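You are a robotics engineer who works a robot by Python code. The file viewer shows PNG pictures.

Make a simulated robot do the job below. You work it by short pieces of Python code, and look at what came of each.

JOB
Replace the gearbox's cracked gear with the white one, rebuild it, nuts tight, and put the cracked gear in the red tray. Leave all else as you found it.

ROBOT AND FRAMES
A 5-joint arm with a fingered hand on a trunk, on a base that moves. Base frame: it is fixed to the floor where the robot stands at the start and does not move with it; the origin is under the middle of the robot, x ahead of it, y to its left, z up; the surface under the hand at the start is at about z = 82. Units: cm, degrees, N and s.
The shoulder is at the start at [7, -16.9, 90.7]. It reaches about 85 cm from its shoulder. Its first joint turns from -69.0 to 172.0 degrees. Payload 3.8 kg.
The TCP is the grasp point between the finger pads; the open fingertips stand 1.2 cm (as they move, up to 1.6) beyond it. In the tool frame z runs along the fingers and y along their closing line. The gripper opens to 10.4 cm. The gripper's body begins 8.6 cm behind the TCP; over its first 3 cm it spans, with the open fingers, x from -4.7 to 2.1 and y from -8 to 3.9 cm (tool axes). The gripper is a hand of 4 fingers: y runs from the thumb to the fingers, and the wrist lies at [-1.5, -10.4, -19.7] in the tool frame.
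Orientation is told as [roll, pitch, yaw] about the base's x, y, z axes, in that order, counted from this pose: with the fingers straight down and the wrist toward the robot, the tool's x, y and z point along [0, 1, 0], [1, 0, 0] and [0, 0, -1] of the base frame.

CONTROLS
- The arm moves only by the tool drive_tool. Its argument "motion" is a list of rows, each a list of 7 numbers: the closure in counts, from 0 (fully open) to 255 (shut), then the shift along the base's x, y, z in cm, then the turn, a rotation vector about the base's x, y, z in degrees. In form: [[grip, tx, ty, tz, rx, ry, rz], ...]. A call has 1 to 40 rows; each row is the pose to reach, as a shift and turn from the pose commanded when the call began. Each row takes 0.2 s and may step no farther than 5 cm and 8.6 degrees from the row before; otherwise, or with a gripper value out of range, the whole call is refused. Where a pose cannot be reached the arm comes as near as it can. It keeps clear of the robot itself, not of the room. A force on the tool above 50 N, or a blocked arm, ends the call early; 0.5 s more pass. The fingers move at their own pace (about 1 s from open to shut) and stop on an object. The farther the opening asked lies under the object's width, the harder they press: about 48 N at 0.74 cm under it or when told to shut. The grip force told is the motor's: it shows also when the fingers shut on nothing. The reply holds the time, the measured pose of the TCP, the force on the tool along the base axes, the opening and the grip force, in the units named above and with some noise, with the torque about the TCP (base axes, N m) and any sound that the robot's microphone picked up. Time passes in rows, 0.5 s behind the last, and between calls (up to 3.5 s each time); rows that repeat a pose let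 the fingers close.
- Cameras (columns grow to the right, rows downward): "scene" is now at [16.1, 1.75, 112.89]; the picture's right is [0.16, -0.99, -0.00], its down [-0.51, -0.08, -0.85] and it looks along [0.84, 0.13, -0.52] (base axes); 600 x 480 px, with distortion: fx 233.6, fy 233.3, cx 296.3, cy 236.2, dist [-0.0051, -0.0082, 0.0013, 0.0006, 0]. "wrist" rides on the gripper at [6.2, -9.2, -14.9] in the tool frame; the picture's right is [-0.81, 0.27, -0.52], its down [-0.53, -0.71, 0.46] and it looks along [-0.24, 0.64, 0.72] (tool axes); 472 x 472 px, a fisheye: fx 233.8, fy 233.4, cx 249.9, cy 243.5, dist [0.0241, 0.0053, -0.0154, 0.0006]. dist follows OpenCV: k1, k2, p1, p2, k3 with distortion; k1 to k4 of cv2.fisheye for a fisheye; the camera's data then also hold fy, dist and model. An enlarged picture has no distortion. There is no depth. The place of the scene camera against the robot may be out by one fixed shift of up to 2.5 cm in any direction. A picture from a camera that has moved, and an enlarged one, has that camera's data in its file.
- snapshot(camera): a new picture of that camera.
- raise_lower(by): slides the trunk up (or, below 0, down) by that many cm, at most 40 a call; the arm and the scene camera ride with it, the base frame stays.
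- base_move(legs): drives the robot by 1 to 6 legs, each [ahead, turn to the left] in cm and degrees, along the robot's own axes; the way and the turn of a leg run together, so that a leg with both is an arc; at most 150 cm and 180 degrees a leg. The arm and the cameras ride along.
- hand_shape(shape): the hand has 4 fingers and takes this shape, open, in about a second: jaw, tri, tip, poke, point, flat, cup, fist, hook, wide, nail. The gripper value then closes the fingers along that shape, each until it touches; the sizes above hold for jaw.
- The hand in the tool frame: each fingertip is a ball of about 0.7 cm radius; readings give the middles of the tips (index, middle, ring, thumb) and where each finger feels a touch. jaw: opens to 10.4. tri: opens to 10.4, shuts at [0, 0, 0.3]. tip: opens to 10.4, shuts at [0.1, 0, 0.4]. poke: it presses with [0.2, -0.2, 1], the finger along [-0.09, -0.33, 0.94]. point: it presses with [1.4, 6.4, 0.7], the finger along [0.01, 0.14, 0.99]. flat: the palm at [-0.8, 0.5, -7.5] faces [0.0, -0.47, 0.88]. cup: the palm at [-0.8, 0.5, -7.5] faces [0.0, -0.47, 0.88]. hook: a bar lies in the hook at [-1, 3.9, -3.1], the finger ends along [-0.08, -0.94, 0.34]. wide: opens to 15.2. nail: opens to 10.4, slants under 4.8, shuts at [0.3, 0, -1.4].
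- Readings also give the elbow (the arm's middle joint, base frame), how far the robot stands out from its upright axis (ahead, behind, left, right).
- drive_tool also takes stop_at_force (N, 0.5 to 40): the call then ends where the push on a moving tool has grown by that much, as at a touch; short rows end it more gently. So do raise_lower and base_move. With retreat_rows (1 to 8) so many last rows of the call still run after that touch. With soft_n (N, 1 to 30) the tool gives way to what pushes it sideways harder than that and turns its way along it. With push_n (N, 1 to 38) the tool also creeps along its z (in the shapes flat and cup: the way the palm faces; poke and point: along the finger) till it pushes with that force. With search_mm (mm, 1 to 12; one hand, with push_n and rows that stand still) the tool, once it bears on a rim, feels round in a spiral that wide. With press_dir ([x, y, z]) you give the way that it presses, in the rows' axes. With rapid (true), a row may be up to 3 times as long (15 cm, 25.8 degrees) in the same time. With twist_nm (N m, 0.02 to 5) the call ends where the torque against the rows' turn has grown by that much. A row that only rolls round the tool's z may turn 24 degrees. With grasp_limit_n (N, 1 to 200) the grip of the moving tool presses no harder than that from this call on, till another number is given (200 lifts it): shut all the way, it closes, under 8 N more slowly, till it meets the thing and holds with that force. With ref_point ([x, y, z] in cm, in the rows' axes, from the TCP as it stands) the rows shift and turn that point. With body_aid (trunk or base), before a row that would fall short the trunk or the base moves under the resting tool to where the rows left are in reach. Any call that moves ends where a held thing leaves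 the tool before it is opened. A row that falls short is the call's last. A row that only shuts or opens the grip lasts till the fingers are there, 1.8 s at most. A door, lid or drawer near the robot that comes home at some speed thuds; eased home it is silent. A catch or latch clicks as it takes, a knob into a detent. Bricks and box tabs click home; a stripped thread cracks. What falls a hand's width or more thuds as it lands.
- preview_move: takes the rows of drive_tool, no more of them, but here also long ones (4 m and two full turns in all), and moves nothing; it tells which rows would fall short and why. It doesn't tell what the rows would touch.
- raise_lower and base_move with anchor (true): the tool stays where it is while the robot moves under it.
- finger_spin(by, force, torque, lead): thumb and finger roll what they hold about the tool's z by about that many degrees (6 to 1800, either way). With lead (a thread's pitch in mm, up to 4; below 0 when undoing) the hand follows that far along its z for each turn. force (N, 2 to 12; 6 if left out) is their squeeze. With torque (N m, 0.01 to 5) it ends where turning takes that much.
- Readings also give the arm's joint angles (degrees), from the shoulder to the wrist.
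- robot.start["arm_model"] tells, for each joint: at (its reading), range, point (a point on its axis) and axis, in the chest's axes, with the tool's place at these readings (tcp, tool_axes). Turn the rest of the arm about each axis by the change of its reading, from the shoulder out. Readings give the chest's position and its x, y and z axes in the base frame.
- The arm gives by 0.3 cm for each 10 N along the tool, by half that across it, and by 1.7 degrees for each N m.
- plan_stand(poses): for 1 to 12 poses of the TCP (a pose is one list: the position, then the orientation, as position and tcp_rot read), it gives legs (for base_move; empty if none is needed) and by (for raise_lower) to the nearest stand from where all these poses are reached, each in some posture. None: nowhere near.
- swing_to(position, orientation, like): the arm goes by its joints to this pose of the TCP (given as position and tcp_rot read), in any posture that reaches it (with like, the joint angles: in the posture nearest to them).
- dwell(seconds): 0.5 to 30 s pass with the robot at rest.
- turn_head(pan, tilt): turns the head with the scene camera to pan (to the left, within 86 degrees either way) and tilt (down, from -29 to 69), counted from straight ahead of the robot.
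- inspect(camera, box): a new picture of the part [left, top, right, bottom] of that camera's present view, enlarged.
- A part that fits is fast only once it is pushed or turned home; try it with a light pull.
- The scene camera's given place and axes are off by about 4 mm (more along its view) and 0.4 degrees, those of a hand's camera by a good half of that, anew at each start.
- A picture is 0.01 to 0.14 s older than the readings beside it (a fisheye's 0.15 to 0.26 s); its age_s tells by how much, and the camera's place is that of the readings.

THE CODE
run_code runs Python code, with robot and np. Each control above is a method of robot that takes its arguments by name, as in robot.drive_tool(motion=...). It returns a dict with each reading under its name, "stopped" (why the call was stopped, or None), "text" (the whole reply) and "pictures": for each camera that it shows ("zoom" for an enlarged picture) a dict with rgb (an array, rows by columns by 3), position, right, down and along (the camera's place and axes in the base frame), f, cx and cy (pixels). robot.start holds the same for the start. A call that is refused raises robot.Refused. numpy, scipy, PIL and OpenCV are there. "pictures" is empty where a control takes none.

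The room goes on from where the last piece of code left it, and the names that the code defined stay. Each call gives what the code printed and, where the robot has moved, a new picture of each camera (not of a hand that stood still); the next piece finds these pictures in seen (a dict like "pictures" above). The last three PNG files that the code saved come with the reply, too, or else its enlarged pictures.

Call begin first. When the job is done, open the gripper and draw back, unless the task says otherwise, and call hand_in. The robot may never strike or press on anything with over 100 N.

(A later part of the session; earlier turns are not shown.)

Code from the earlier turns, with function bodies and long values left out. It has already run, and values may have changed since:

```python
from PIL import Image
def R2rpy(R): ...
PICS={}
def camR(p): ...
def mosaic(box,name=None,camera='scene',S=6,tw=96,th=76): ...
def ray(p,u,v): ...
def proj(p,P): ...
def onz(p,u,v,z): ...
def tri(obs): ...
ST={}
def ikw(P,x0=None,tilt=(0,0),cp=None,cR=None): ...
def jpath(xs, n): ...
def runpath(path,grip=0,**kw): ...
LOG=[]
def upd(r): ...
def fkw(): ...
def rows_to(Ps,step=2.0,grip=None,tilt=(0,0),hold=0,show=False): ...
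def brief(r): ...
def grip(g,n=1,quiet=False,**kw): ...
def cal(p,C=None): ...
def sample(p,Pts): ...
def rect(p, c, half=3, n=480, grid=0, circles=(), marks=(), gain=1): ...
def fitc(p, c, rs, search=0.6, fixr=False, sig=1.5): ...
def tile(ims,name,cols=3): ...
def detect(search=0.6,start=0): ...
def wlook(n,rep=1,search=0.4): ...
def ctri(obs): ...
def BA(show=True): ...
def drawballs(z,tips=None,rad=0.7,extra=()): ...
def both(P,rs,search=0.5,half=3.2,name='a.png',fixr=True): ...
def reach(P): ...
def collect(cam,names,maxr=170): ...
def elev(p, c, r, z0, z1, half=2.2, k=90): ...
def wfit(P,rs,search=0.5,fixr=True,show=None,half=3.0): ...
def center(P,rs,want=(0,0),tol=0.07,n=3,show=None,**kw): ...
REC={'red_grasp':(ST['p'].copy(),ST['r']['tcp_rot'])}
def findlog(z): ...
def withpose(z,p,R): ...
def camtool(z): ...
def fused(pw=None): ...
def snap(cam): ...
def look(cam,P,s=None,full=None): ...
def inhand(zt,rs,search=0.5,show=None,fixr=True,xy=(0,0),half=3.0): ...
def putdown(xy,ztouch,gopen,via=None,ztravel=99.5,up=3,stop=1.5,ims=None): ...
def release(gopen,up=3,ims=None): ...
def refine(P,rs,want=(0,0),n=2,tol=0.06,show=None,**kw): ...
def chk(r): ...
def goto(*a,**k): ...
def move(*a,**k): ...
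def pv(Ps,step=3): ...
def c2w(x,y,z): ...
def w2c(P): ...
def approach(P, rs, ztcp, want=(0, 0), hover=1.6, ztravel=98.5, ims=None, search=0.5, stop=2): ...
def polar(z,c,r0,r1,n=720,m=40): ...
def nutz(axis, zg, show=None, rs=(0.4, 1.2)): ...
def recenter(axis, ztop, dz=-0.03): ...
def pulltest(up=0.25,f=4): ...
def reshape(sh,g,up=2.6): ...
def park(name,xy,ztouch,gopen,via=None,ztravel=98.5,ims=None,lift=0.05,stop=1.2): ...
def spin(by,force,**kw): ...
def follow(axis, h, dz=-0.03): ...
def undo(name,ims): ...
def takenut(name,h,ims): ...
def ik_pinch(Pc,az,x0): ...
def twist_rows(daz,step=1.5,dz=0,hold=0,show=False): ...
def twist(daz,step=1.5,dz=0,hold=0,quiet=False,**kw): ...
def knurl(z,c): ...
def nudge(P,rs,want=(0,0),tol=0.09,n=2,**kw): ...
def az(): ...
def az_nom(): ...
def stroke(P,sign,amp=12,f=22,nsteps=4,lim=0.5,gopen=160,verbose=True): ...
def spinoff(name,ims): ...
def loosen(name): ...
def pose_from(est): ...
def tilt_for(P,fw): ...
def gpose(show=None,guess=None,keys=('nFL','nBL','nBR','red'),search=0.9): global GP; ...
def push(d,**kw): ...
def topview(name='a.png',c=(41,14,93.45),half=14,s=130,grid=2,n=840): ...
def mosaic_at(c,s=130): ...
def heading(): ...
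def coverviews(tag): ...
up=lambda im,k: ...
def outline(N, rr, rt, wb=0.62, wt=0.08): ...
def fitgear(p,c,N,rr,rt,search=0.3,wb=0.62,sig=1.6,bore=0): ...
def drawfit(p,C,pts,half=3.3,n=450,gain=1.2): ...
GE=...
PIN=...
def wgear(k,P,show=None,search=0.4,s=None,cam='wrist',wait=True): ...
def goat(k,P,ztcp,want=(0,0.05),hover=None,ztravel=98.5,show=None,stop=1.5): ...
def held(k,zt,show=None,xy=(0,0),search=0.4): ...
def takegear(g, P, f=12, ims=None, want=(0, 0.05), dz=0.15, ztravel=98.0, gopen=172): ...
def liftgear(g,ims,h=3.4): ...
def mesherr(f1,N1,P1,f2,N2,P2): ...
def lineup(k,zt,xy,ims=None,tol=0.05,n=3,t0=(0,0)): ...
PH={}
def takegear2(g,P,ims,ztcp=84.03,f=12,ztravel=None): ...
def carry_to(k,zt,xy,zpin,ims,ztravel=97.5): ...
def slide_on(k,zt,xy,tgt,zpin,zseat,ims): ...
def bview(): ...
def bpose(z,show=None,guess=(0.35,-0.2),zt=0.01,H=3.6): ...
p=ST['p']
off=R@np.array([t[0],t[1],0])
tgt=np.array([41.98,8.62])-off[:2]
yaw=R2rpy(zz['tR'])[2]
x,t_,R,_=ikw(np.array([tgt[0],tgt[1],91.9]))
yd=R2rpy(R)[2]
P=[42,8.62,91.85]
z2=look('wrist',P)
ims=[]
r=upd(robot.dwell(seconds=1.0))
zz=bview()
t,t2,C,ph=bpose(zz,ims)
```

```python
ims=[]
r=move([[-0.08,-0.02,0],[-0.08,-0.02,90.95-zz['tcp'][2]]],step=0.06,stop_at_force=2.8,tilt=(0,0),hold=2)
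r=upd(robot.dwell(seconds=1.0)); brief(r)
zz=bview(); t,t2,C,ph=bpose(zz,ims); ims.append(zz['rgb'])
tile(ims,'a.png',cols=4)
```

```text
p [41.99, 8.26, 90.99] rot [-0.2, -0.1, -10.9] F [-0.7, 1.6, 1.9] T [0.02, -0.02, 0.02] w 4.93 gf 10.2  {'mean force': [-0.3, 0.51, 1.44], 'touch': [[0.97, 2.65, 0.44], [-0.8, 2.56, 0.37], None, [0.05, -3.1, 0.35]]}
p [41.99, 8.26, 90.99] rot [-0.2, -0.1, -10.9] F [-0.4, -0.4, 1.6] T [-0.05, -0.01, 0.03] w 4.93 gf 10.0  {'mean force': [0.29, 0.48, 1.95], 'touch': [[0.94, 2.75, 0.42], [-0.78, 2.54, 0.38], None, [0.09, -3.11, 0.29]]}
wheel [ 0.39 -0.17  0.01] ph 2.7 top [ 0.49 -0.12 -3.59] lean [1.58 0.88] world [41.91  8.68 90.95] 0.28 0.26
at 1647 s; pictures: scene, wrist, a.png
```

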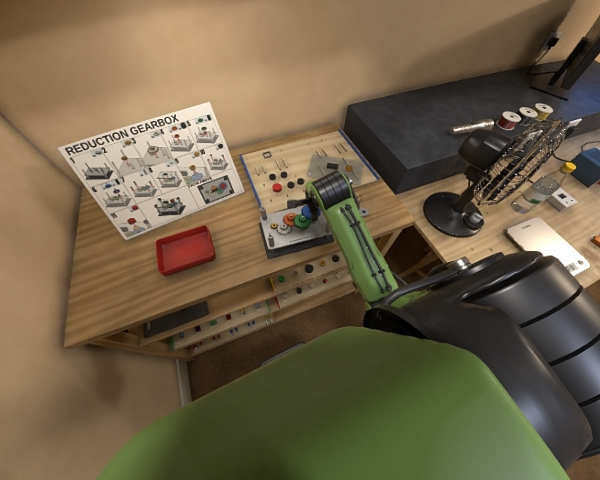

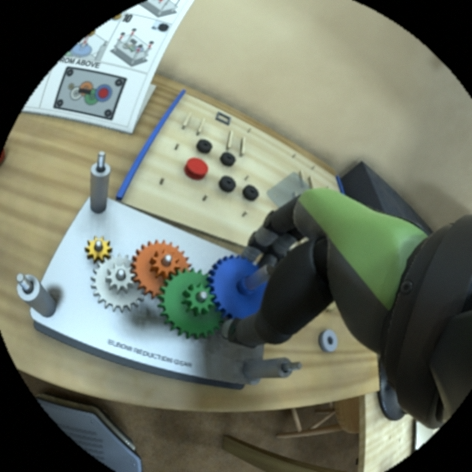

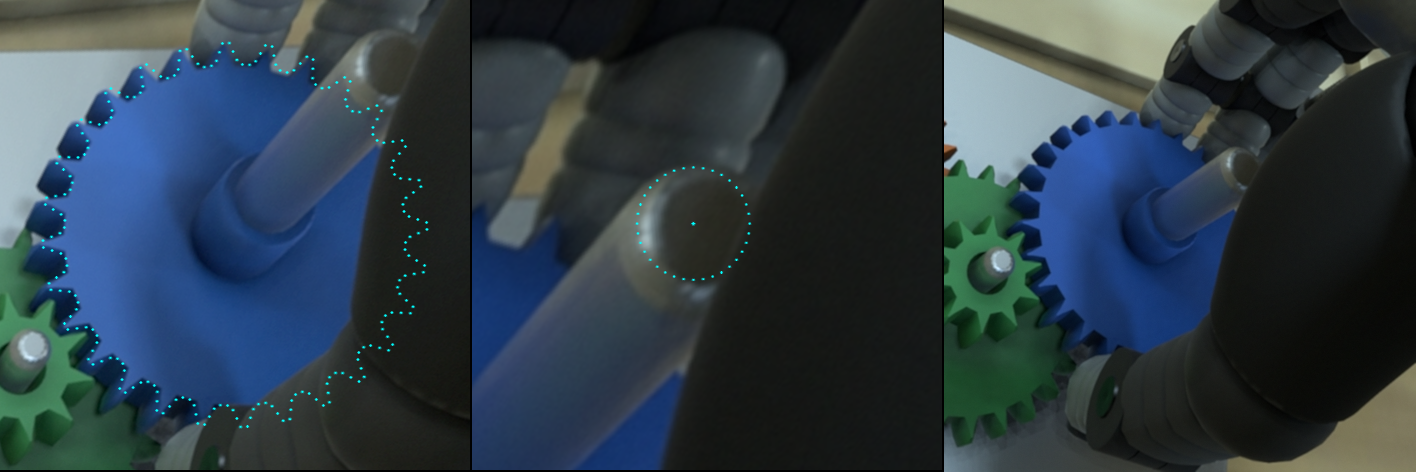

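```python
ims=[]
move([0,0,0.12],quiet=True,tilt=(0,0))
p=fused()[0]
grip(88,n=2)
r=move([0,0,7.5],step=0.5,tilt=(0,0),stop_at_force=3)
r=goto([[56,-8,99]],step=2,quiet=True)
upd(robot.dwell(seconds=0.5))
p=mosaic_at([41,14,90],s=100); PICS['rebuilt']=p
print(PICS.keys())
for k,P,zz_ in (('Yp','Y',88.03),('Ww','W',87.87),('Wp','W',89.03),('Ow','O',88.87),('Op','O',90.03),('Gw','G',89.9),('Gp','G',91.05),('Bw','B',90.92)):
    N,rr,rt=GE[k]; C,ph,sc,pts=fitgear(p,np.array([*PIN[P],zz_]),N,rr,rt,search=0.3); PH[k]=ph; print(k,C,C[:2]-PIN[P],round(ph,1),round(sc,2))
print([round(mesherr(PH[a],10,PIN[a[0]],PH[b],GE[b][0],PIN[b[0]])) for a,b in (('Yp','Ww'),('Wp','Ow'),('Op','Gw'),('Gp','Bw'))])
ims=[rect(p,[41,14,90],half=11,n=900)]
for k in ('open1','open','open0'):
    if k in PICS: ims.append(rect(PICS[k],[41,14,90],half=11,n=900)); print(k); break
tile(ims,'a.png',cols=2)
```

```text
p [41.98, 8.26, 91.01] rot [-0.1, 0.0, -10.9] F [0.5, 0.1, 0.2] T [-0.02, -0.01, -0.02] w 6.8 gf 0.1  {'mean force': [0.14, 0.38, 0.21]}
p [42.14, 8.33, 98.56] rot [0.1, -0.1, -13.9] F [-0.3, 0.3, -0.5] T [-0.04, -0.03, 0.01] w 6.79 gf 0.1  
dict_keys(['g0', 't0', 'scene0', 'wrist0', 'card0', 'scene1', 'wrist1', 'g1', 't1', 'up1', 'right1', 'left1', 'ov2', 'ov3', 'ov4', 'back1', 'ov5', 'ov6', 'open1', 'open2', 'open3', 'open4', 'open5', 'park5', 'rebuilt'])
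Yp [41.82 20.32 88.03] [0.02 0.07] 7.2 0.54
Ww [40.07 17.59 87.87] [0.05 0.02] 7.7 0.41
Wp [40.04 17.6  89.03] [0.02 0.03] 10.6 0.47
Ow [42.09 14.81 88.87] [ 0.07 -0.01] 0.8 0.38
Op [42.04 14.84 90.03] [0.02 0.02] 22.9 0.46
Gw [39.99 11.84 89.9 ] [-0.   -0.03] 3.8 0.4
Gp [39.95 11.84 91.05] [-0.04 -0.03] 9.0 0.5
Bw [41.97  8.6  90.92] [-0.03  0.01] 2.3 0.43
[55, -20, -48, 38]
open1
at 1656 s; pictures: scene, wrist, a.png
```

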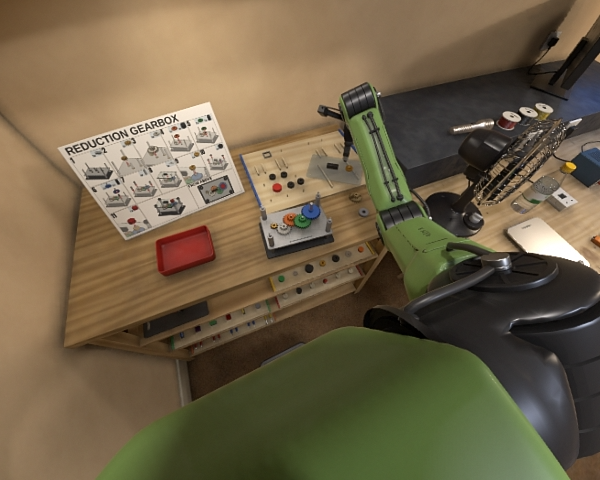

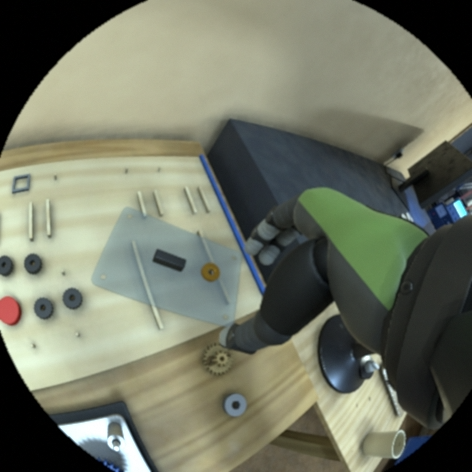

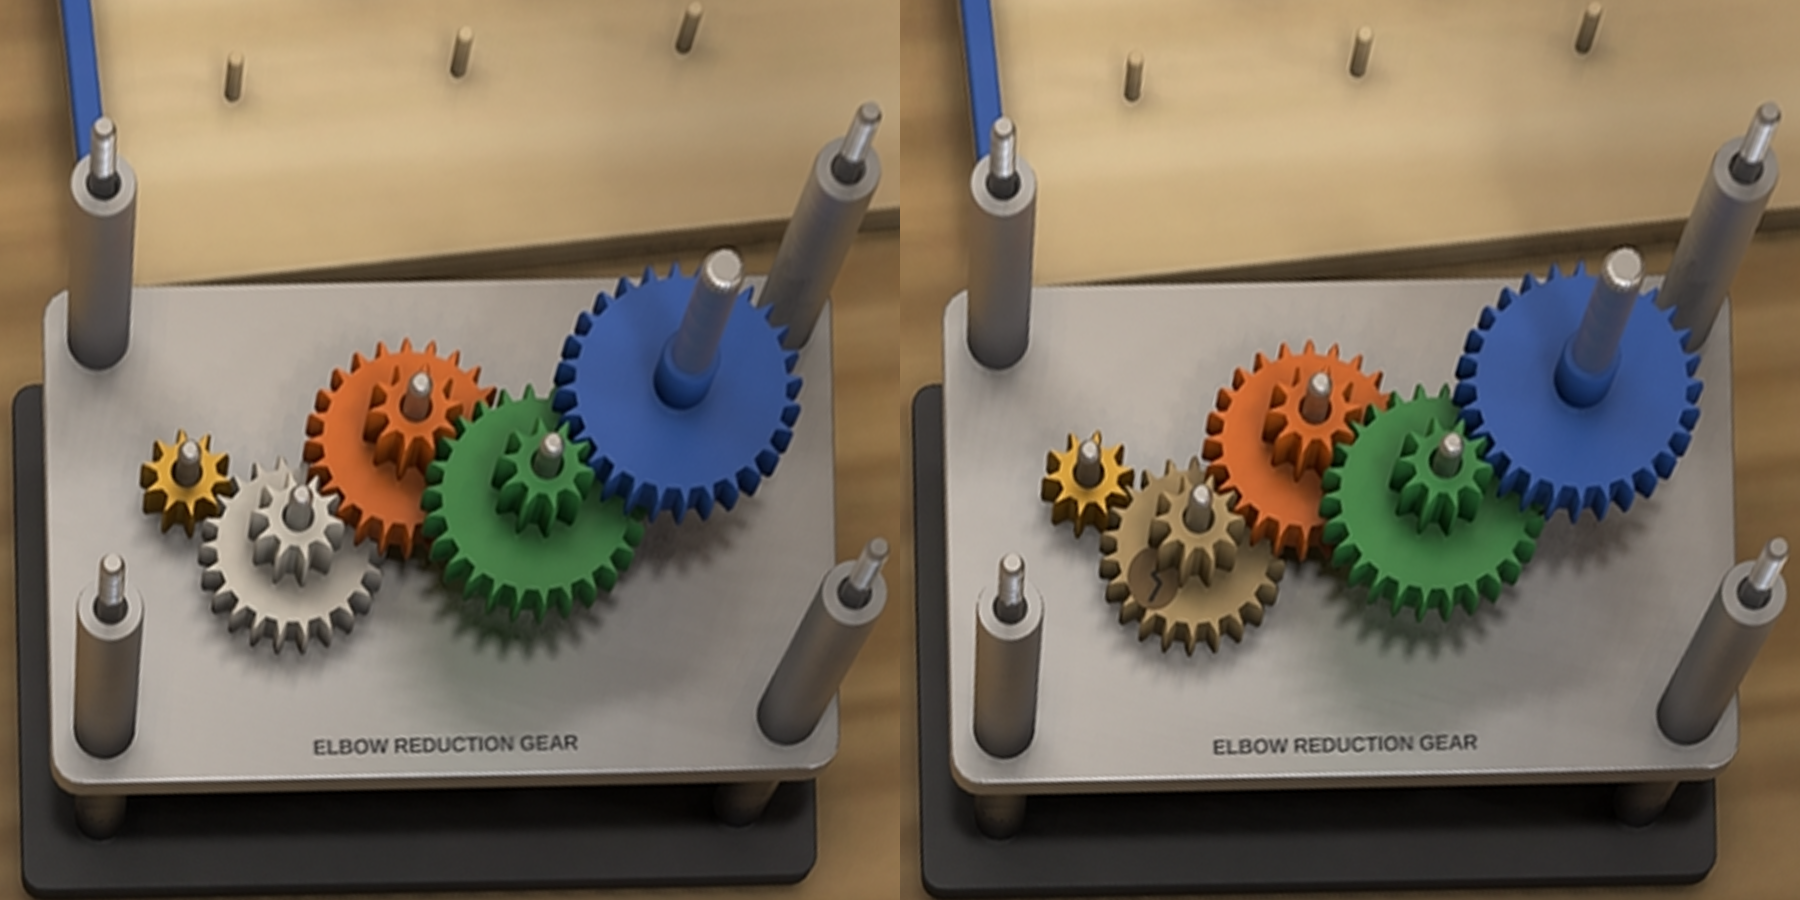

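```python
print(REC['cover_grasp'],REC['cover_park'])
for i,l in enumerate(LOG):
    p=l.get('position')
    if p is not None and 1000<l['time_s']<1180 and i>480: print(i,l['time_s'],l.get('shape'),p,l['tcp_rot'],l['grip_width'],l['gripper_force'],l.get('mean force',l['force']),l['ft_torque'],l.get('touch'),(l['stopped'] or '')[:30])
ims=[REC['cov0']['FL']['rgb'],REC['cov0']['BL']['rgb'],REC['cov0']['H']['rgb'],REC['cov0']['full']['rgb'],REC['cov1']['FL']['rgb'],REC['cov1']['BL']['rgb'],REC['cov1']['H']['rgb'],REC['cov1']['full']['rgb']]
tile(ims,'a.png',cols=4)
Image.fromarray(PICS['card0']['rgb']).save('b.png'); print(PICS['card0']['rgb'].shape)
```

```text
.9] [-0.2, 0.1, -27.7] 9.46 0.1 [-0.3, -0.6, 0.2] [-0.01, 0.0, -0.01] None 
505 1079.4 tri [36.19, 4.88, 96.9] [-0.2, 0.1, -27.7] 3.66 0.1 [-0.08, -0.12, 0.16] [-0.02, 0.0, -0.02] None 
506 1080.2 tri [36.35, 4.7, 96.01] [-0.1, 0.2, -27.2] 3.77 0.0 [0.5, -0.7, 0.6] [0.01, -0.01, 0.0] None 
507 1080.7 tri [36.35, 4.71, 96.01] [-0.1, 0.2, -27.2] 3.77 0.1 [-0.11, 0.17, -0.28] [0.04, 0.0, 0.03] None 
508 1082.6 tri [36.13, 4.67, 94.31] [0.0, -0.2, -25.3] 3.77 0.0 [-0.9, 0.8, 0.8] [0.0, -0.02, 0.0] None 
509 1083.1 tri [36.13, 4.67, 94.32] [0.0, -0.3, -25.3] 3.77 0.1 [0.16, 0.08, -0.24] [-0.02, 0.0, -0.02] None 
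510 1085.0 tri [36.13, 4.67, 94.31] [0.0, -0.3, -25.3] 2.17 5.6 [0.11, -0.19, 0.01] [0.01, -0.03, 0.01] [[0.68, 1.21, 0.42], [-0.41, 1.08, 0.36], None, [0.17, -1.35, 0.32]] 
511 1087.4 tri [36.31, 4.76, 95.45] [0.2, -0.2, -26.7] 2.18 5.0 [-0.06, 0.05, -0.12] [-0.02, 0.0, 0.0] [[0.69, 1.19, 0.27], [-0.54, 0.97, 0.31], None, [0.08, -1.23, 0.3]] 
512 1088.7 tri [36.34, 4.75, 98.33] [-0.2, -0.1, -28.3] 2.18 5.1 [0.8, 0.1, -0.2] [0.0, 0.0, -0.01] [[0.8, 1.21, 0.31], [-0.52, 1.05, 0.32], None, [0.11, -1.36, 0.28]] 
513 1091.9 tri [61.06, 6.05, 98.35] [-0.1, 0.1, -16.7] 2.01 5.4 [0.2, -0.3, 0.0] [0.02, -0.01, -0.02] [[0.78, 1.13, 0.37], [-0.51, 1.05, 0.29], None, [-0.06, -1.31, 0.3]] 
514 1094.2 tri [61.32, 6.06, 85.13] [0.3, -0.3, -13.8] 1.81 5.5 [-0.8, 0.4, -0.5] [-0.04, -0.01, 0.01] [[0.84, 1.22, 0.42], [-0.53, 0.99, 0.41], None, [0.12, -1.31, 0.25]] 
515 1097.2 tri [61.4, 6.07, 84.22] [0.1, -0.3, -13.2] 1.84 5.1 [0.2, -0.2, 0.3] [-0.01, -0.01, 0.03] [[0.86, 1.13, 0.43], [-0.45, 0.97, 0.35], None, [0.17, -1.31, 0.25]] stopped in row 13: the force o
516 1097.7 tri [61.53, 5.96, 84.22] [0.1, -0.3, -13.2] 1.93 6.0 [0.8, 0.1, -0.6] [0.02, 0.0, 0.01] [[0.77, 1.29, 0.44], [-0.49, 1.01, 0.41], None, [0.22, -1.21, 0.25]] 
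517 1099.1 tri [61.54, 5.94, 84.21] [0.1, -0.4, -13.3] 3.45 0.0 [-0.01, -0.19, -0.03] [-0.02, 0.01, -0.02] None 
518 1100.8 tri [61.46, 5.96, 87.21] [-0.1, 0.2, -14.1] 3.45 0.0 [0.6, 0.4, -0.9] [-0.02, 0.03, -0.01] None 
519 1101.3 tri [61.46, 5.95, 87.18] [-0.1, 0.2, -14.1] 3.83 0.1 [-0.16, -0.15, -0.16] [0.01, 0.0, -0.01] None 
520 1102.9 tri [61.47, 6.01, 98.69] [0.1, 0.0, -17.0] 3.84 0.0 [-0.1, 0.3, 1.0] [-0.02, -0.01, -0.01] None 
521 1106.5 tri [41.69, 8.59, 95.36] [-0.1, 0.1, -15.8] 3.84 0.0 [-0.4, 0.2, -0.1] [0.0, -0.04, -0.03] None 
522 1107.0 tri [41.71, 8.6, 95.38] [-0.1, 0.1, -15.8] 3.84 0.1 [0.36, -0.12, -0.61] [0.01, -0.01, -0.02] None 
523 1108.8 tri [41.95, 8.6, 94.05] [0.2, -0.2, -14.6] 3.84 0.2 [-0.3, -0.3, -0.3] [-0.03, 0.01, 0.02] None 
524 1109.3 tri [41.95, 8.6, 94.06] [0.2, -0.2, -14.6] 3.84 0.0 [-0.55, -0.03, -0.03] [-0.03, 0.01, 0.03] None 
525 1109.8 tri [41.95, 8.6, 94.06] [0.2, -0.2, -14.6] 3.84 0.1 [0.06, 0.05, -0.16] [-0.01, 0.01, 0.03] None 
526 1110.2 tri [41.88, 8.69, 94.07] [0.1, -0.3, -14.7] 3.84 0.1 [0.5, -0.8, -0.2] [-0.01, 0.0, -0.02] None 
527 1110.7 tri [41.87, 8.69, 94.07] [0.1, -0.3, -14.7] 3.84 0.1 [0.15, -0.25, 0.07] [-0.01, -0.01, 0.03] None 
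528 1112.8 tri [41.95, 8.66, 93.9] [0.2, -0.3, -14.6] 3.87 0.0 [-0.3, -0.1, 0.9] [0.02, 0.05, -0.01] [None, None, None, [0.28, -3.1, 1.16]] stopped in row 8: the force on
529 1113.2 tri [41.92, 8.6, 93.93] [0.1, -0.2, -14.6] 3.91 0.0 [0.5, 0.6, 0.2] [0.01, -0.02, 0.01] None 
530 1115.5 tri [41.89, 8.66, 94.01] [0.1, -0.3, -14.6] 1.81 9.3 [0.6, -0.1, 0.94] [-0.05, 0.05, 0.02] [[0.68, 1.21, 0.59], [-0.67, 1.06, 0.6], None, [0.04, -1.48, 0.6]] 
531 1118.0 tri [42.08, 8.53, 94.57] [-0.1, 0.1, -14.9] 1.74 7.9 [0.62, -0.18, -0.78] [-0.03, 0.01, 0.02] [[0.46, 1.2, 1.09], [-0.51, 1.1, 0.91], None, [0.08, -0.63, 0.15]] stopped in row 9: the held thi
532 1119.8 tri [42.03, 8.57, 94.6] [-0.1, 0.1, -14.9] 3.93 0.1 [0.01, -0.18, -0.24] [-0.04, -0.02, -0.01] None 
533 1121.6 tri [41.95, 8.6, 98.12] [0.0, 0.1, -16.4] 3.93 0.1 [0.5, -0.3, -0.2] [-0.01, 0.0, 0.01] None 
534 1122.1 tri [41.95, 8.6, 98.11] [0.0, 0.1, -16.4] 3.93 0.0 [0.05, 0.13, 0.12] [-0.02, 0.01, 0.0] None 
535 1124.1 tri [43.13, -1.97, 98.98] [-0.3, -0.8, -46.6] 3.93 0.1 [-0.7, 0.5, 0.1] [0.02, -0.02, 0.01] None 
536 1124.6 tri [43.11, -1.99, 98.97] [-0.3, -0.8, -46.6] 3.93 0.0 [0.32, -0.1, -0.09] [-0.03, -0.02, 0.01] None 
537 1125.3 tri [41.66, -4.66, 98.89] [-0.1, -0.7, -49.3] 3.93 0.1 [0.3, 0.4, -0.2] [0.04, 0.0, 0.01] None 
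538 1126.3 tri [41.65, -4.54, 98.81] [-0.2, -0.7, -49.3] 3.93 0.2 [0.02, 0.04, -0.2] [-0.04, 0.0, 0.01] None 
539 1127.5 tri [41.66, -4.53, 98.81] [-0.2, -0.7, -49.3] 3.28 0.0 [0.06, -0.08, -0.2] [0.03, -0.02, 0.01] None 
540 1131.2 tri [41.01, 14.2, 96.02] [-0.1, 0.2, 1.7] 3.25 0.1 [0.1, -0.4, 0.1] [0.0, 0.01, -0.01] None 
541 1131.7 tri [41.01, 14.2, 96.06] [-0.1, 0.1, 1.7] 3.25 0.1 [0.19, 0.04, 0.01] [-0.02, 0.0, -0.01] None 
542 1134.0 tri [41.08, 14.16, 94.04] [0.1, 0.1, 1.7] 3.25 0.0 [-0.2, -0.4, 0.7] [0.0, 0.01, -0.01] None 
543 1136.1 tri [41.11, 14.16, 94.07] [0.1, 0.0, 1.7] 0.95 20.2 [0.21, -0.11, 0.12] [-0.01, -0.06, 0.08] [[0.77, 0.63, 0.34], [-0.82, 0.67, 0.45], None, [0.05, -0.81, 0.23]] 
544 1136.6 tri [41.11, 14.16, 94.07] [0.1, 0.0, 1.7] 0.95 19.8 [-0.09, -0.39, 0.25] [-0.02, -0.01, 0.06] [[0.78, 0.61, 0.37], [-0.78, 0.59, 0.37], None, [0.05, -0.75, 0.18]] 
545 1138.6 tri [41.14, 14.22, 94.45] [0.1, 0.0, 1.7] 0.97 19.6 [0.99, -0.71, -1.99] [0.04, 0.0, 0.04] [[0.85, 0.65, 0.44], [-0.98, 0.63, 0.42], None, [0.03, -0.72, 0.24]] 
546 1141.2 tri [41.23, 14.16, 95.52] [0.1, 0.1, 1.7] 0.92 20.4 [0.67, -0.73, -2.46] [0.03, 0.01, 0.01] [[0.76, 0.73, 0.27], [-1.02, 0.58, 0.52], None, [-0.16, -0.82, 0.19]] 
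547 1144.1 tri [41.34, 14.35, 96.51] [0.0, 0.1, 1.6] 0.89 20.2 [0.05, -0.32, -2.11] [0.02, -0.01, 0.0] [[0.8, 0.49, 0.35], [-1.09, 0.47, 0.31], None, [-0.13, -0.96, 0.2]] 
548 1147.3 tri [41.26, 14.1, 97.85] [-0.1, -0.4, 1.6] 0.89 19.7 [0.41, 0.03, -2.19] [0.03, 0.02, 0.01] [[0.77, 0.5, 0.39], [-1.11, 0.52, 0.35], None, [-0.15, -0.85, 0.25]] 
549 1152.6 tri [64.17, -7.92, 97.85] [0.1, 0.2, -31.2] 0.78 19.8 [0.2, 0.0, -1.2] [-0.01, 0.0, 0.02] [[0.79, 0.58, 0.53], [-0.8, 0.51, 0.33], None, [0.1, -0.84, 0.28]] 
550 1156.9 tri [64.31, -7.79, 87.98] [0.2, -0.1, -28.2] 0.78 19.7 [0.2, -1.0, -2.1] [0.05, 0.01, 0.0] [[0.8, 0.58, 0.28], [-0.82, 0.58, 0.35], None, [0.1, -0.82, 0.34]] 
551 1157.4 tri [64.31, -7.79, 88.01] [0.2, -0.1, -28.2] 0.78 20.0 [-0.03, -0.12, -2.13] [0.05, 0.01, 0.02] [[0.8, 0.57, 0.26], [-0.78, 0.66, 0.41], None, [0.05, -0.76, 0.26]] 
552 1162.8 tri [64.05, -7.96, 85.98] [-0.2, -0.1, -27.0] 0.82 19.9 [-0.2, 0.0, -1.7] [-0.03, -0.02, 0.01] [[0.9, 0.63, 0.37], [-0.76, 0.53, 0.27], None, [-0.05, -0.79, 0.36]] stopped in row 25: the force o
553 1163.8 tri [64.06, -7.98, 86.01] [-0.2, -0.1, -27.0] 0.89 20.5 [0.1, -0.08, -0.71] [-0.04, 0.01, -0.01] [[0.91, 0.59, 0.28], [-0.79, 0.66, 0.36], None, [0.14, -0.78, 0.25]] 
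554 1164.7 tri [64.08, -7.96, 85.93] [-0.3, -0.1, -26.8] 0.9 19.7 [0.03, -0.58, 0.09] [-0.05, -0.02, 0.0] [[0.91, 0.66, 0.36], [-0.84, 0.57, 0.33], None, [0.04, -0.83, 0.25]] 
555 1166.1 tri [64.09, -7.92, 85.91] [-0.2, 0.0, -26.8] 3.18 0.1 [-0.09, -0.42, 0.24] [-0.01, 0.0, 0.03] None 
556 1167.7 tri [64.01, -7.82, 88.88] [-0.2, -0.1, -28.4] 3.19 0.0 [-0.3, -0.2, -0.1] [0.01, 0.0, 0.0] None 
557 1170.5 tri [52.16, -10.09, 98.87] [0.2, 0.0, -51.3] 3.19 0.1 [-0.5, -0.3, -0.2] [-0.01, 0.02, 0.01] None 
558 1171.5 tri [52.16, -10.09, 98.87] [0.2, 0.1, -51.2] 3.19 0.1 [-0.9, 0.3, 0.0] [0.04, 0.0, -0.02] None 
559 1172.5 tri [52.15, -10.09, 98.87] [0.2, 0.1, -51.2] 3.19 0.0 [0.13, 0.37, 0.04] [-0.02, 0.04, 0.01] None 
560 1174.4 tri [64.09, -9.91, 108.12] [0.0, 0.0, -33.3] 3.19 0.0 [-0.6, 0.2, 1.0] [-0.06, -0.05, -0.04] None 
561 1176.6 tri [63.89, -10.0, 94.24] [0.1, 0.1, -33.4] 3.19 0.0 [-0.7, -0.1, -0.3] [0.0, -0.02, 0.0] None 
562 1177.7 tri [64.01, -10.06, 94.22] [0.1, 0.1, -33.4] 3.19 0.1 [0.3, 0.0, -1.0] [0.03, -0.02, -0.01] None 
563 1178.7 tri [64.01, -10.06, 94.21] [0.1, 0.1, -33.4] 3.19 0.2 [0.1, -0.14, 0.01] [0.0, 0.0, -0.01] None 
(851, 1156, 3)
at 1656 s; pictures: a.png, b.png
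```

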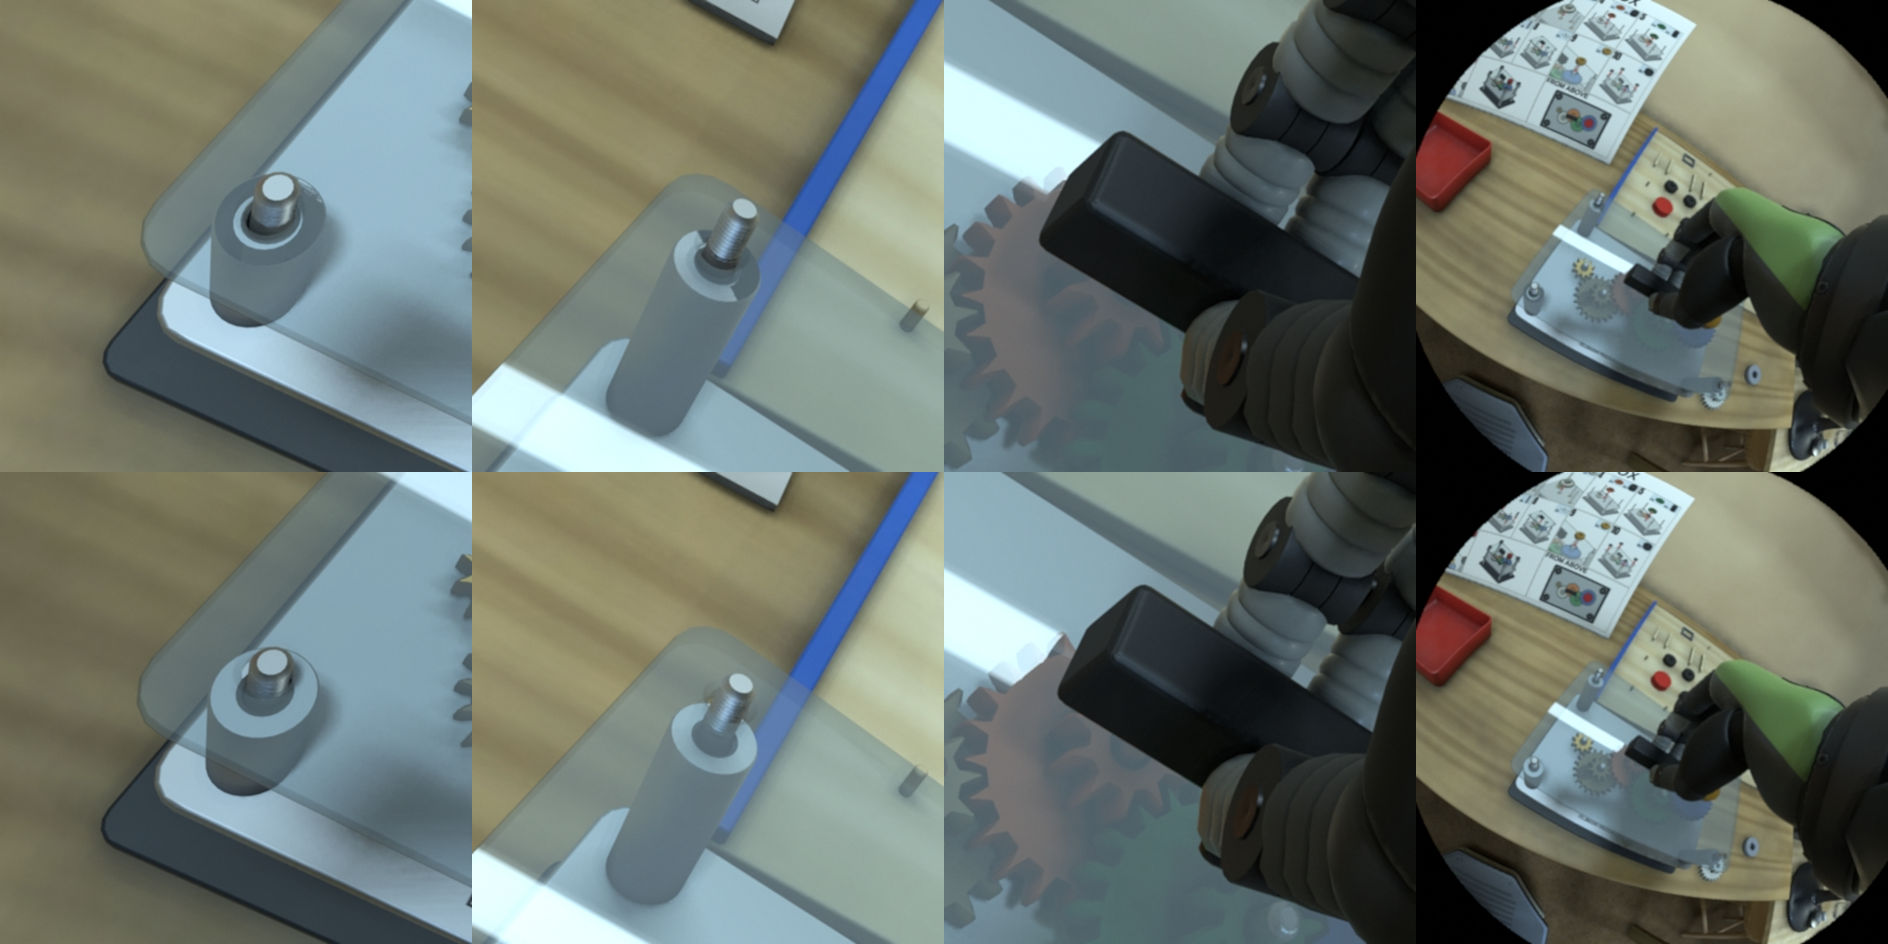

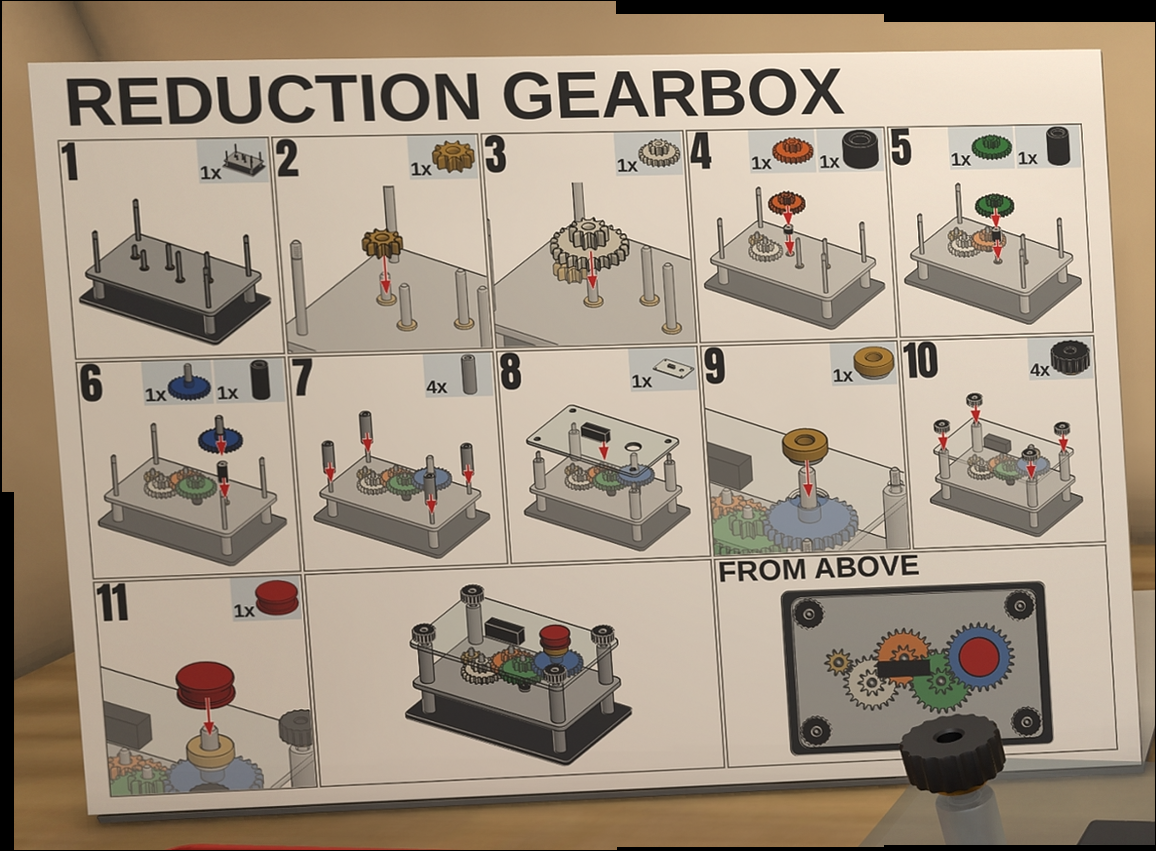

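```python
print(REC['cover_grasp'],REC['cover_park'])
grip(178,quiet=True)
r=goto([[64,-10,94.2]],step=2,quiet=True); upd(robot.dwell(seconds=0.6))
full=snap('wrist')
# predicted from the old grasp
g0=np.array([41.1,14.16,94.07]); a=np.radians(-26.8-1.76); Rz=np.array([[np.cos(a),-np.sin(a)],[np.sin(a),np.cos(a)]])
FE={'FL':(35.95,22.33),'BL':(45.98,22.5),'BR':(46.25,4.95),'FR':(36.25,4.8),'bush':(41.95,8.6),'H':(41.05,14.9)}
ims=[]; ZC={}
for k,v in FE.items():
    xy=Rz@(np.array(v)-g0[:2])+np.array([64.05,-7.99]); zc={'bush':85.3,'H':86.0}.get(k,84.5)
    P=np.array([*xy,zc]); z=look('wrist',P,full=full); ZC[k]=(P,z)
    ims.append(rect(z,P,half=2.6 if k=='H' else 1.8,n=470,grid=1,gain=1.0)); print(k,P)
tile(ims,'a.png',cols=3)
```

```text
(array([41.1 , 14.16, 94.07]), array([[-0.03,  1.  , -0.  ],
       [ 1.  ,  0.03,  0.  ],
       [ 0.  , -0.  , -1.  ]])) (array([64.05, -7.99, 85.96]), [-0.3, -0.1, -26.8])
FL [63.43  1.65 84.5 ]
BL [72.32 -3.   84.5 ]
BR [ 64.17 -18.54  84.5 ]
FR [ 55.32 -13.89  84.5 ]
bush [ 62.14 -13.28  85.3 ]
H [64.36 -7.32 86.  ]
at 1660 s; pictures: scene, wrist, a.png
```

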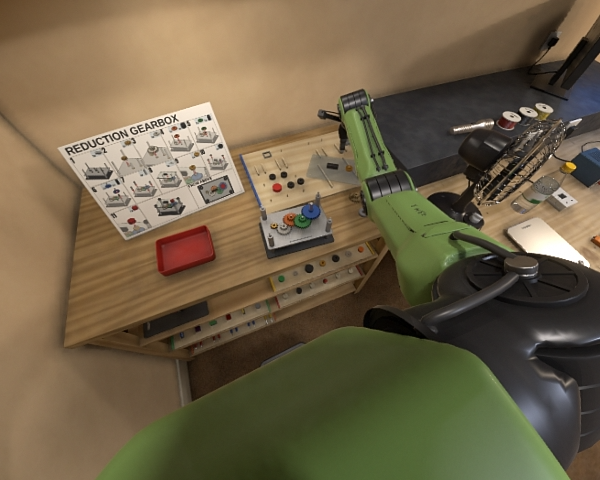

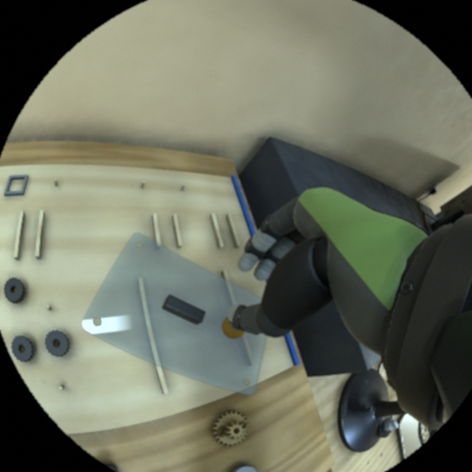

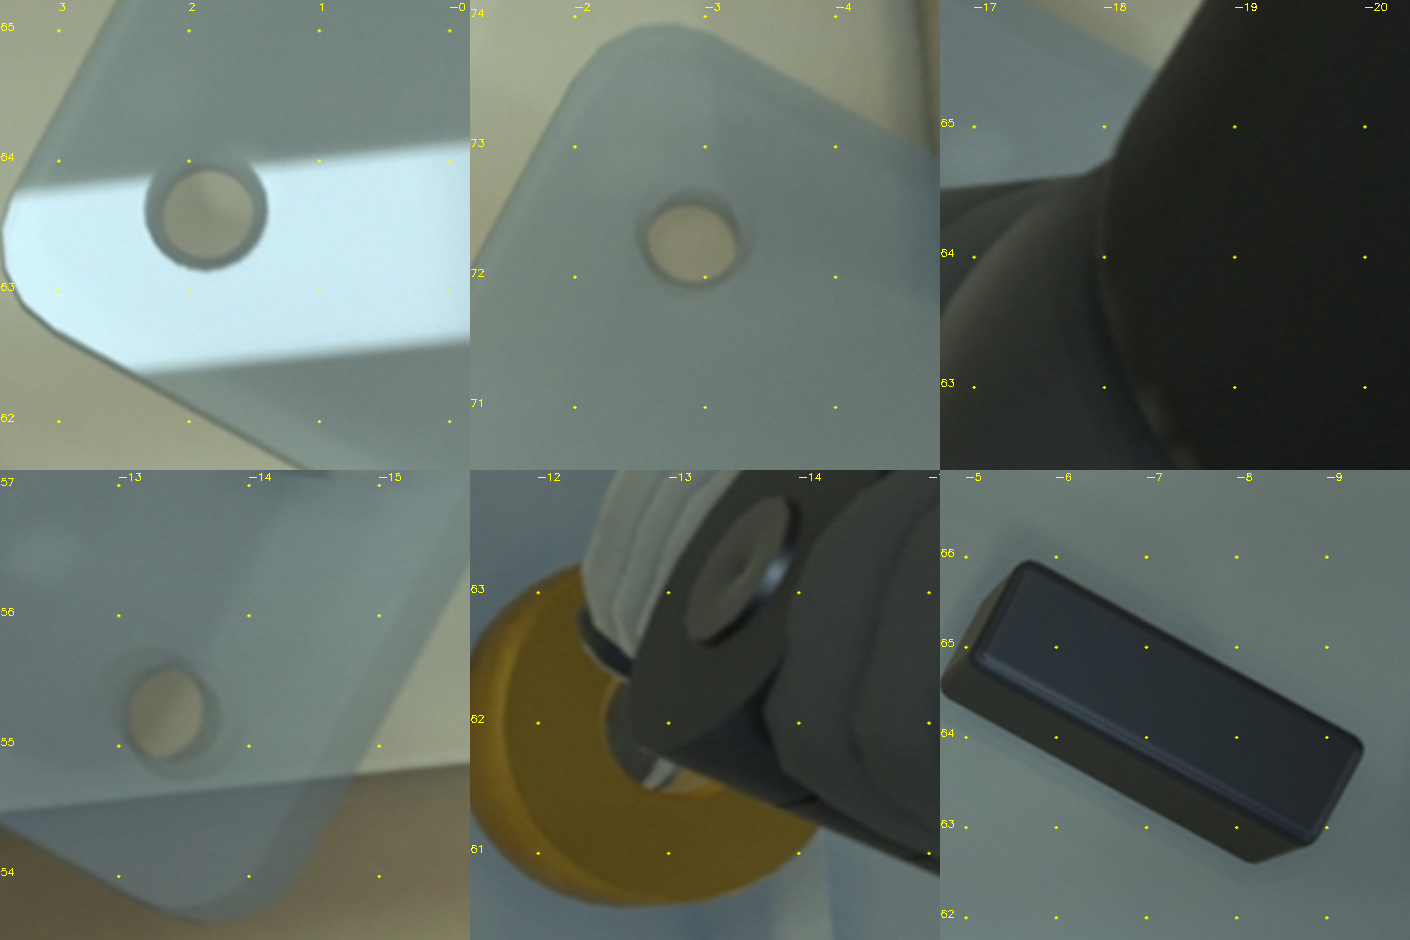

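```python
ims=[]
r=goto([[64.0,-7.95,88.3]],step=1.0,quiet=True); upd(robot.dwell(seconds=0.5))
P=np.array([64.39,-7.24,86.0]); z=look('wrist',P); ims.append(rect(z,P,half=3,n=470,grid=1,marks=[z['tcp'][:2]])); print(z['tcp'])
e=np.array([64.0,-7.95,0])-z['tcp']; e[2]=0
r=move([e,[e[0],e[1],85.95-z['tcp'][2]]],step=0.2,stop_at_force=2,tilt=(0,0),hold=2); print(fused())
z=look('wrist',P); ims.append(drawballs(z))
r=grip(255,n=6,grasp_limit_n=20); print(r['fingertips'])
upd(robot.dwell(seconds=0.5)); z=look('wrist',P); ims.append(z['rgb'])
def covholes(ims=None,zt=1.46,guess=None,keys=('FL','BL')):
    upd(robot.dwell(seconds=0.5)); full=snap('wrist'); out={}
    for k in keys:
        g=HT[k] if guess is None else guess[k]
        P=full['tcp']+full['tR']@np.array([g[0],g[1],zt]); z=look('wrist',P,s=60,full=full)
        c,r_,s=fitc(z,P,[0.35],search=0.45,fixr=True); t=z['tR'].T@(c-z['tcp']); out[k]=(c,t,z)
        print(k,'world',c,'tool',t,round(s,2))
        if ims is not None: ims.append(rect(z,P,half=1.8,n=470,circles=[(c[0],c[1],0.35)],gain=1.0))
    d=out['BL'][0]-out['FL'][0]; print('len %.2f yaw %.2f hand yaw %.2f'%(np.linalg.norm(d),np.degrees(np.arctan2(d[1],d[0])),R2rpy(full['tR'])[2]),full['tcp'])
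    return out
t0,R0=fused()
HT={k:(R0.T@(np.array([*v,84.5])-t0))[:2] for k,v in {'FL':(63.63,1.87),'BL':(72.25,-2.9),'FR':(55.24,-13.37)}.items()}
h0=covholes(ims)
r=move([0,0,1.0],step=0.1,stop_at_force=6,tilt=(0,0),hold=4)
h1=covholes(ims)
tile(ims,'a.png',cols=4)
```

```text
[63.99 -7.83 88.22]
p [64.05, -7.85, 85.94] rot [0.1, -0.3, -27.5] F [-0.1, -0.8, -0.4] T [-0.02, -0.01, 0.01] w 3.21 gf 0.1  {'mean force': [-0.01, -0.34, -0.2]}
(array([64.03, -7.94, 85.96]), array([[ 0.46,  0.89,  0.  ],
       [ 0.89, -0.46, -0.  ],
       [ 0.  ,  0.  , -1.  ]]))
p [64.04, -7.85, 85.95] rot [0.1, -0.3, -27.5] F [-1.4, 0.5, 0.0] T [-0.02, -0.04, 0.01] w 0.86 gf 20.0  {'mean force': [-0.08, -0.03, -0.01], 'touch': [[0.88, 0.53, 0.43], [-0.76, 0.5, 0.48], None, [0.02, -0.92, 0.17]]}
[[0.9, 0.91, 0.44], [-0.88, 0.99, 0.41], [-2.46, -0.53, -6.46], [0.02, -1.43, 0.21]]
FL world [64.43  1.68 84.52] tool [ 8.44 -5.15  1.46] 0.24
BL world [72.24 -4.29 84.59] tool [8.31 4.68 1.46] 0.19
len 9.82 yaw -37.38 hand yaw -9.08 [63.52 -8.17 85.99]
p [64.08, -7.92, 86.87] rot [-0.2, 0.2, -27.6] F [0.2, -0.2, -1.5] T [-0.01, -0.01, 0.03] w 0.85 gf 20.3  {'mean force': [-0.02, -0.21, -1.75], 'touch': [[0.94, 0.62, 0.43], [-0.84, 0.53, 0.36], None, [-0.01, -0.89, 0.16]]}
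FL world [64.51  1.74 85.44] tool [ 8.49 -5.16  1.46] 0.24
BL world [72.35 -4.28 85.43] tool [8.36 4.72 1.46] 0.2
len 9.88 yaw -37.49 hand yaw -9.26 [63.57 -8.15 86.93]
at 1672 s; pictures: scene, wrist, a.png
```

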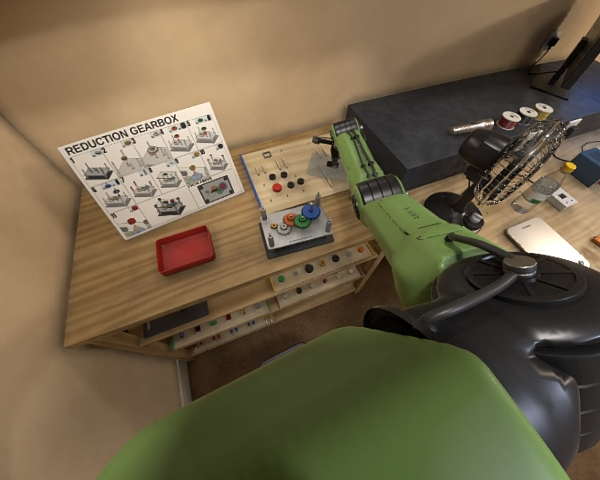

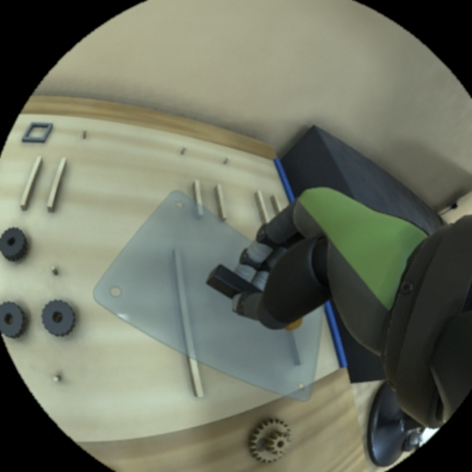

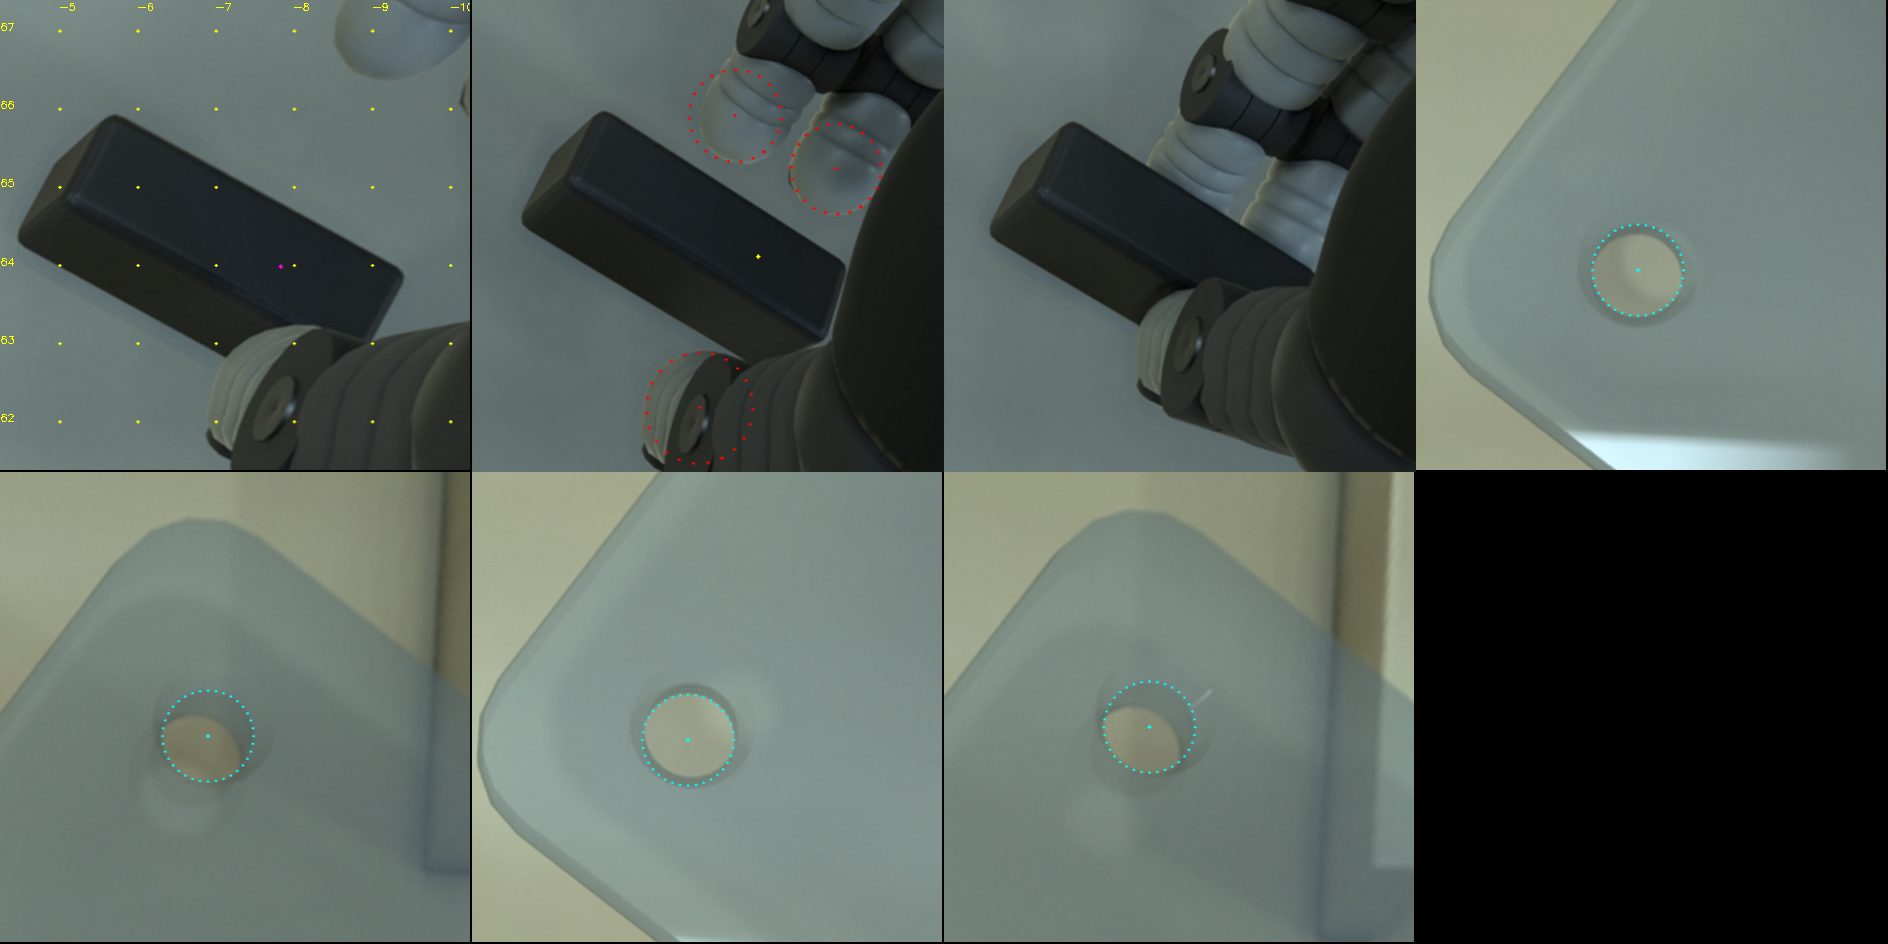

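```python
import types,builtins,dis
used={}
def names(co):
    s={i.argval for i in dis.get_instructions(co) if i.opname in('LOAD_GLOBAL','LOAD_NAME')}
    for c in co.co_consts:
        if isinstance(c,types.CodeType): s|=names(c)
    return s
GL=globals()
for n_,f_ in list(GL.items()):
    if isinstance(f_,types.FunctionType) and f_.__globals__ is GL:
        for m in names(f_.__code__):
            if m in GL and not callable(GL[m]) and not isinstance(GL[m],types.ModuleType): used.setdefault(m,[]).append(n_)
for k,v in used.items(): print(k,v[:6])
```

```text
AM ['fk']
R0 ['rpy2R', 'R2rpy']
JI ['q7', 'ikw', 'jpath', 'rows_to', 'twist_rows', 'f']
hi ['ik_down', 'ikw', 'ik_pinch', 'f']
lo ['ik_down', 'ikw', 'ik_pinch', 'f']
robot ['mosaic', 'pv', 'runpath', 'grip', 'snap', 'wfit']
PICS ['mosaic', 'onz', 'tri', 'ctri']
LOG ['upd', 'findlog']
ST ['ikw', 'jpath', 'runpath', '_upd', 'fkw', 'rows_to']
G ['rows_to', 'grip', '_goto', '_move', 'reshape', 'spin']
CAL ['cal', 'BA']
VIEWS ['collect', 'detect']
LM ['collect', 'detect', 'BA', 'wlook', 'undo', 'loosen']
DET ['detect', 'BA']
ZC ['BA']
MR ['withpose', 'camtool', 'fused']
MP ['withpose', 'camtool', 'fused']
REC ['park', 'coverviews', 'takegear', 'liftgear', 'takegear2']
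AX ['undo', 'takenut', 'spinoff', 'loosen']
PZ ['ik_pinch', 'twist_rows', 'stroke']
ORIG ['pose_from', 'gpose', 'topview']
GP ['gpose']
tl ['push']
STUD ['coverviews']
GE ['wgear', 'bpose']
HT ['covholes']
at 1672 s; pictures: none, as the robot has not moved
```

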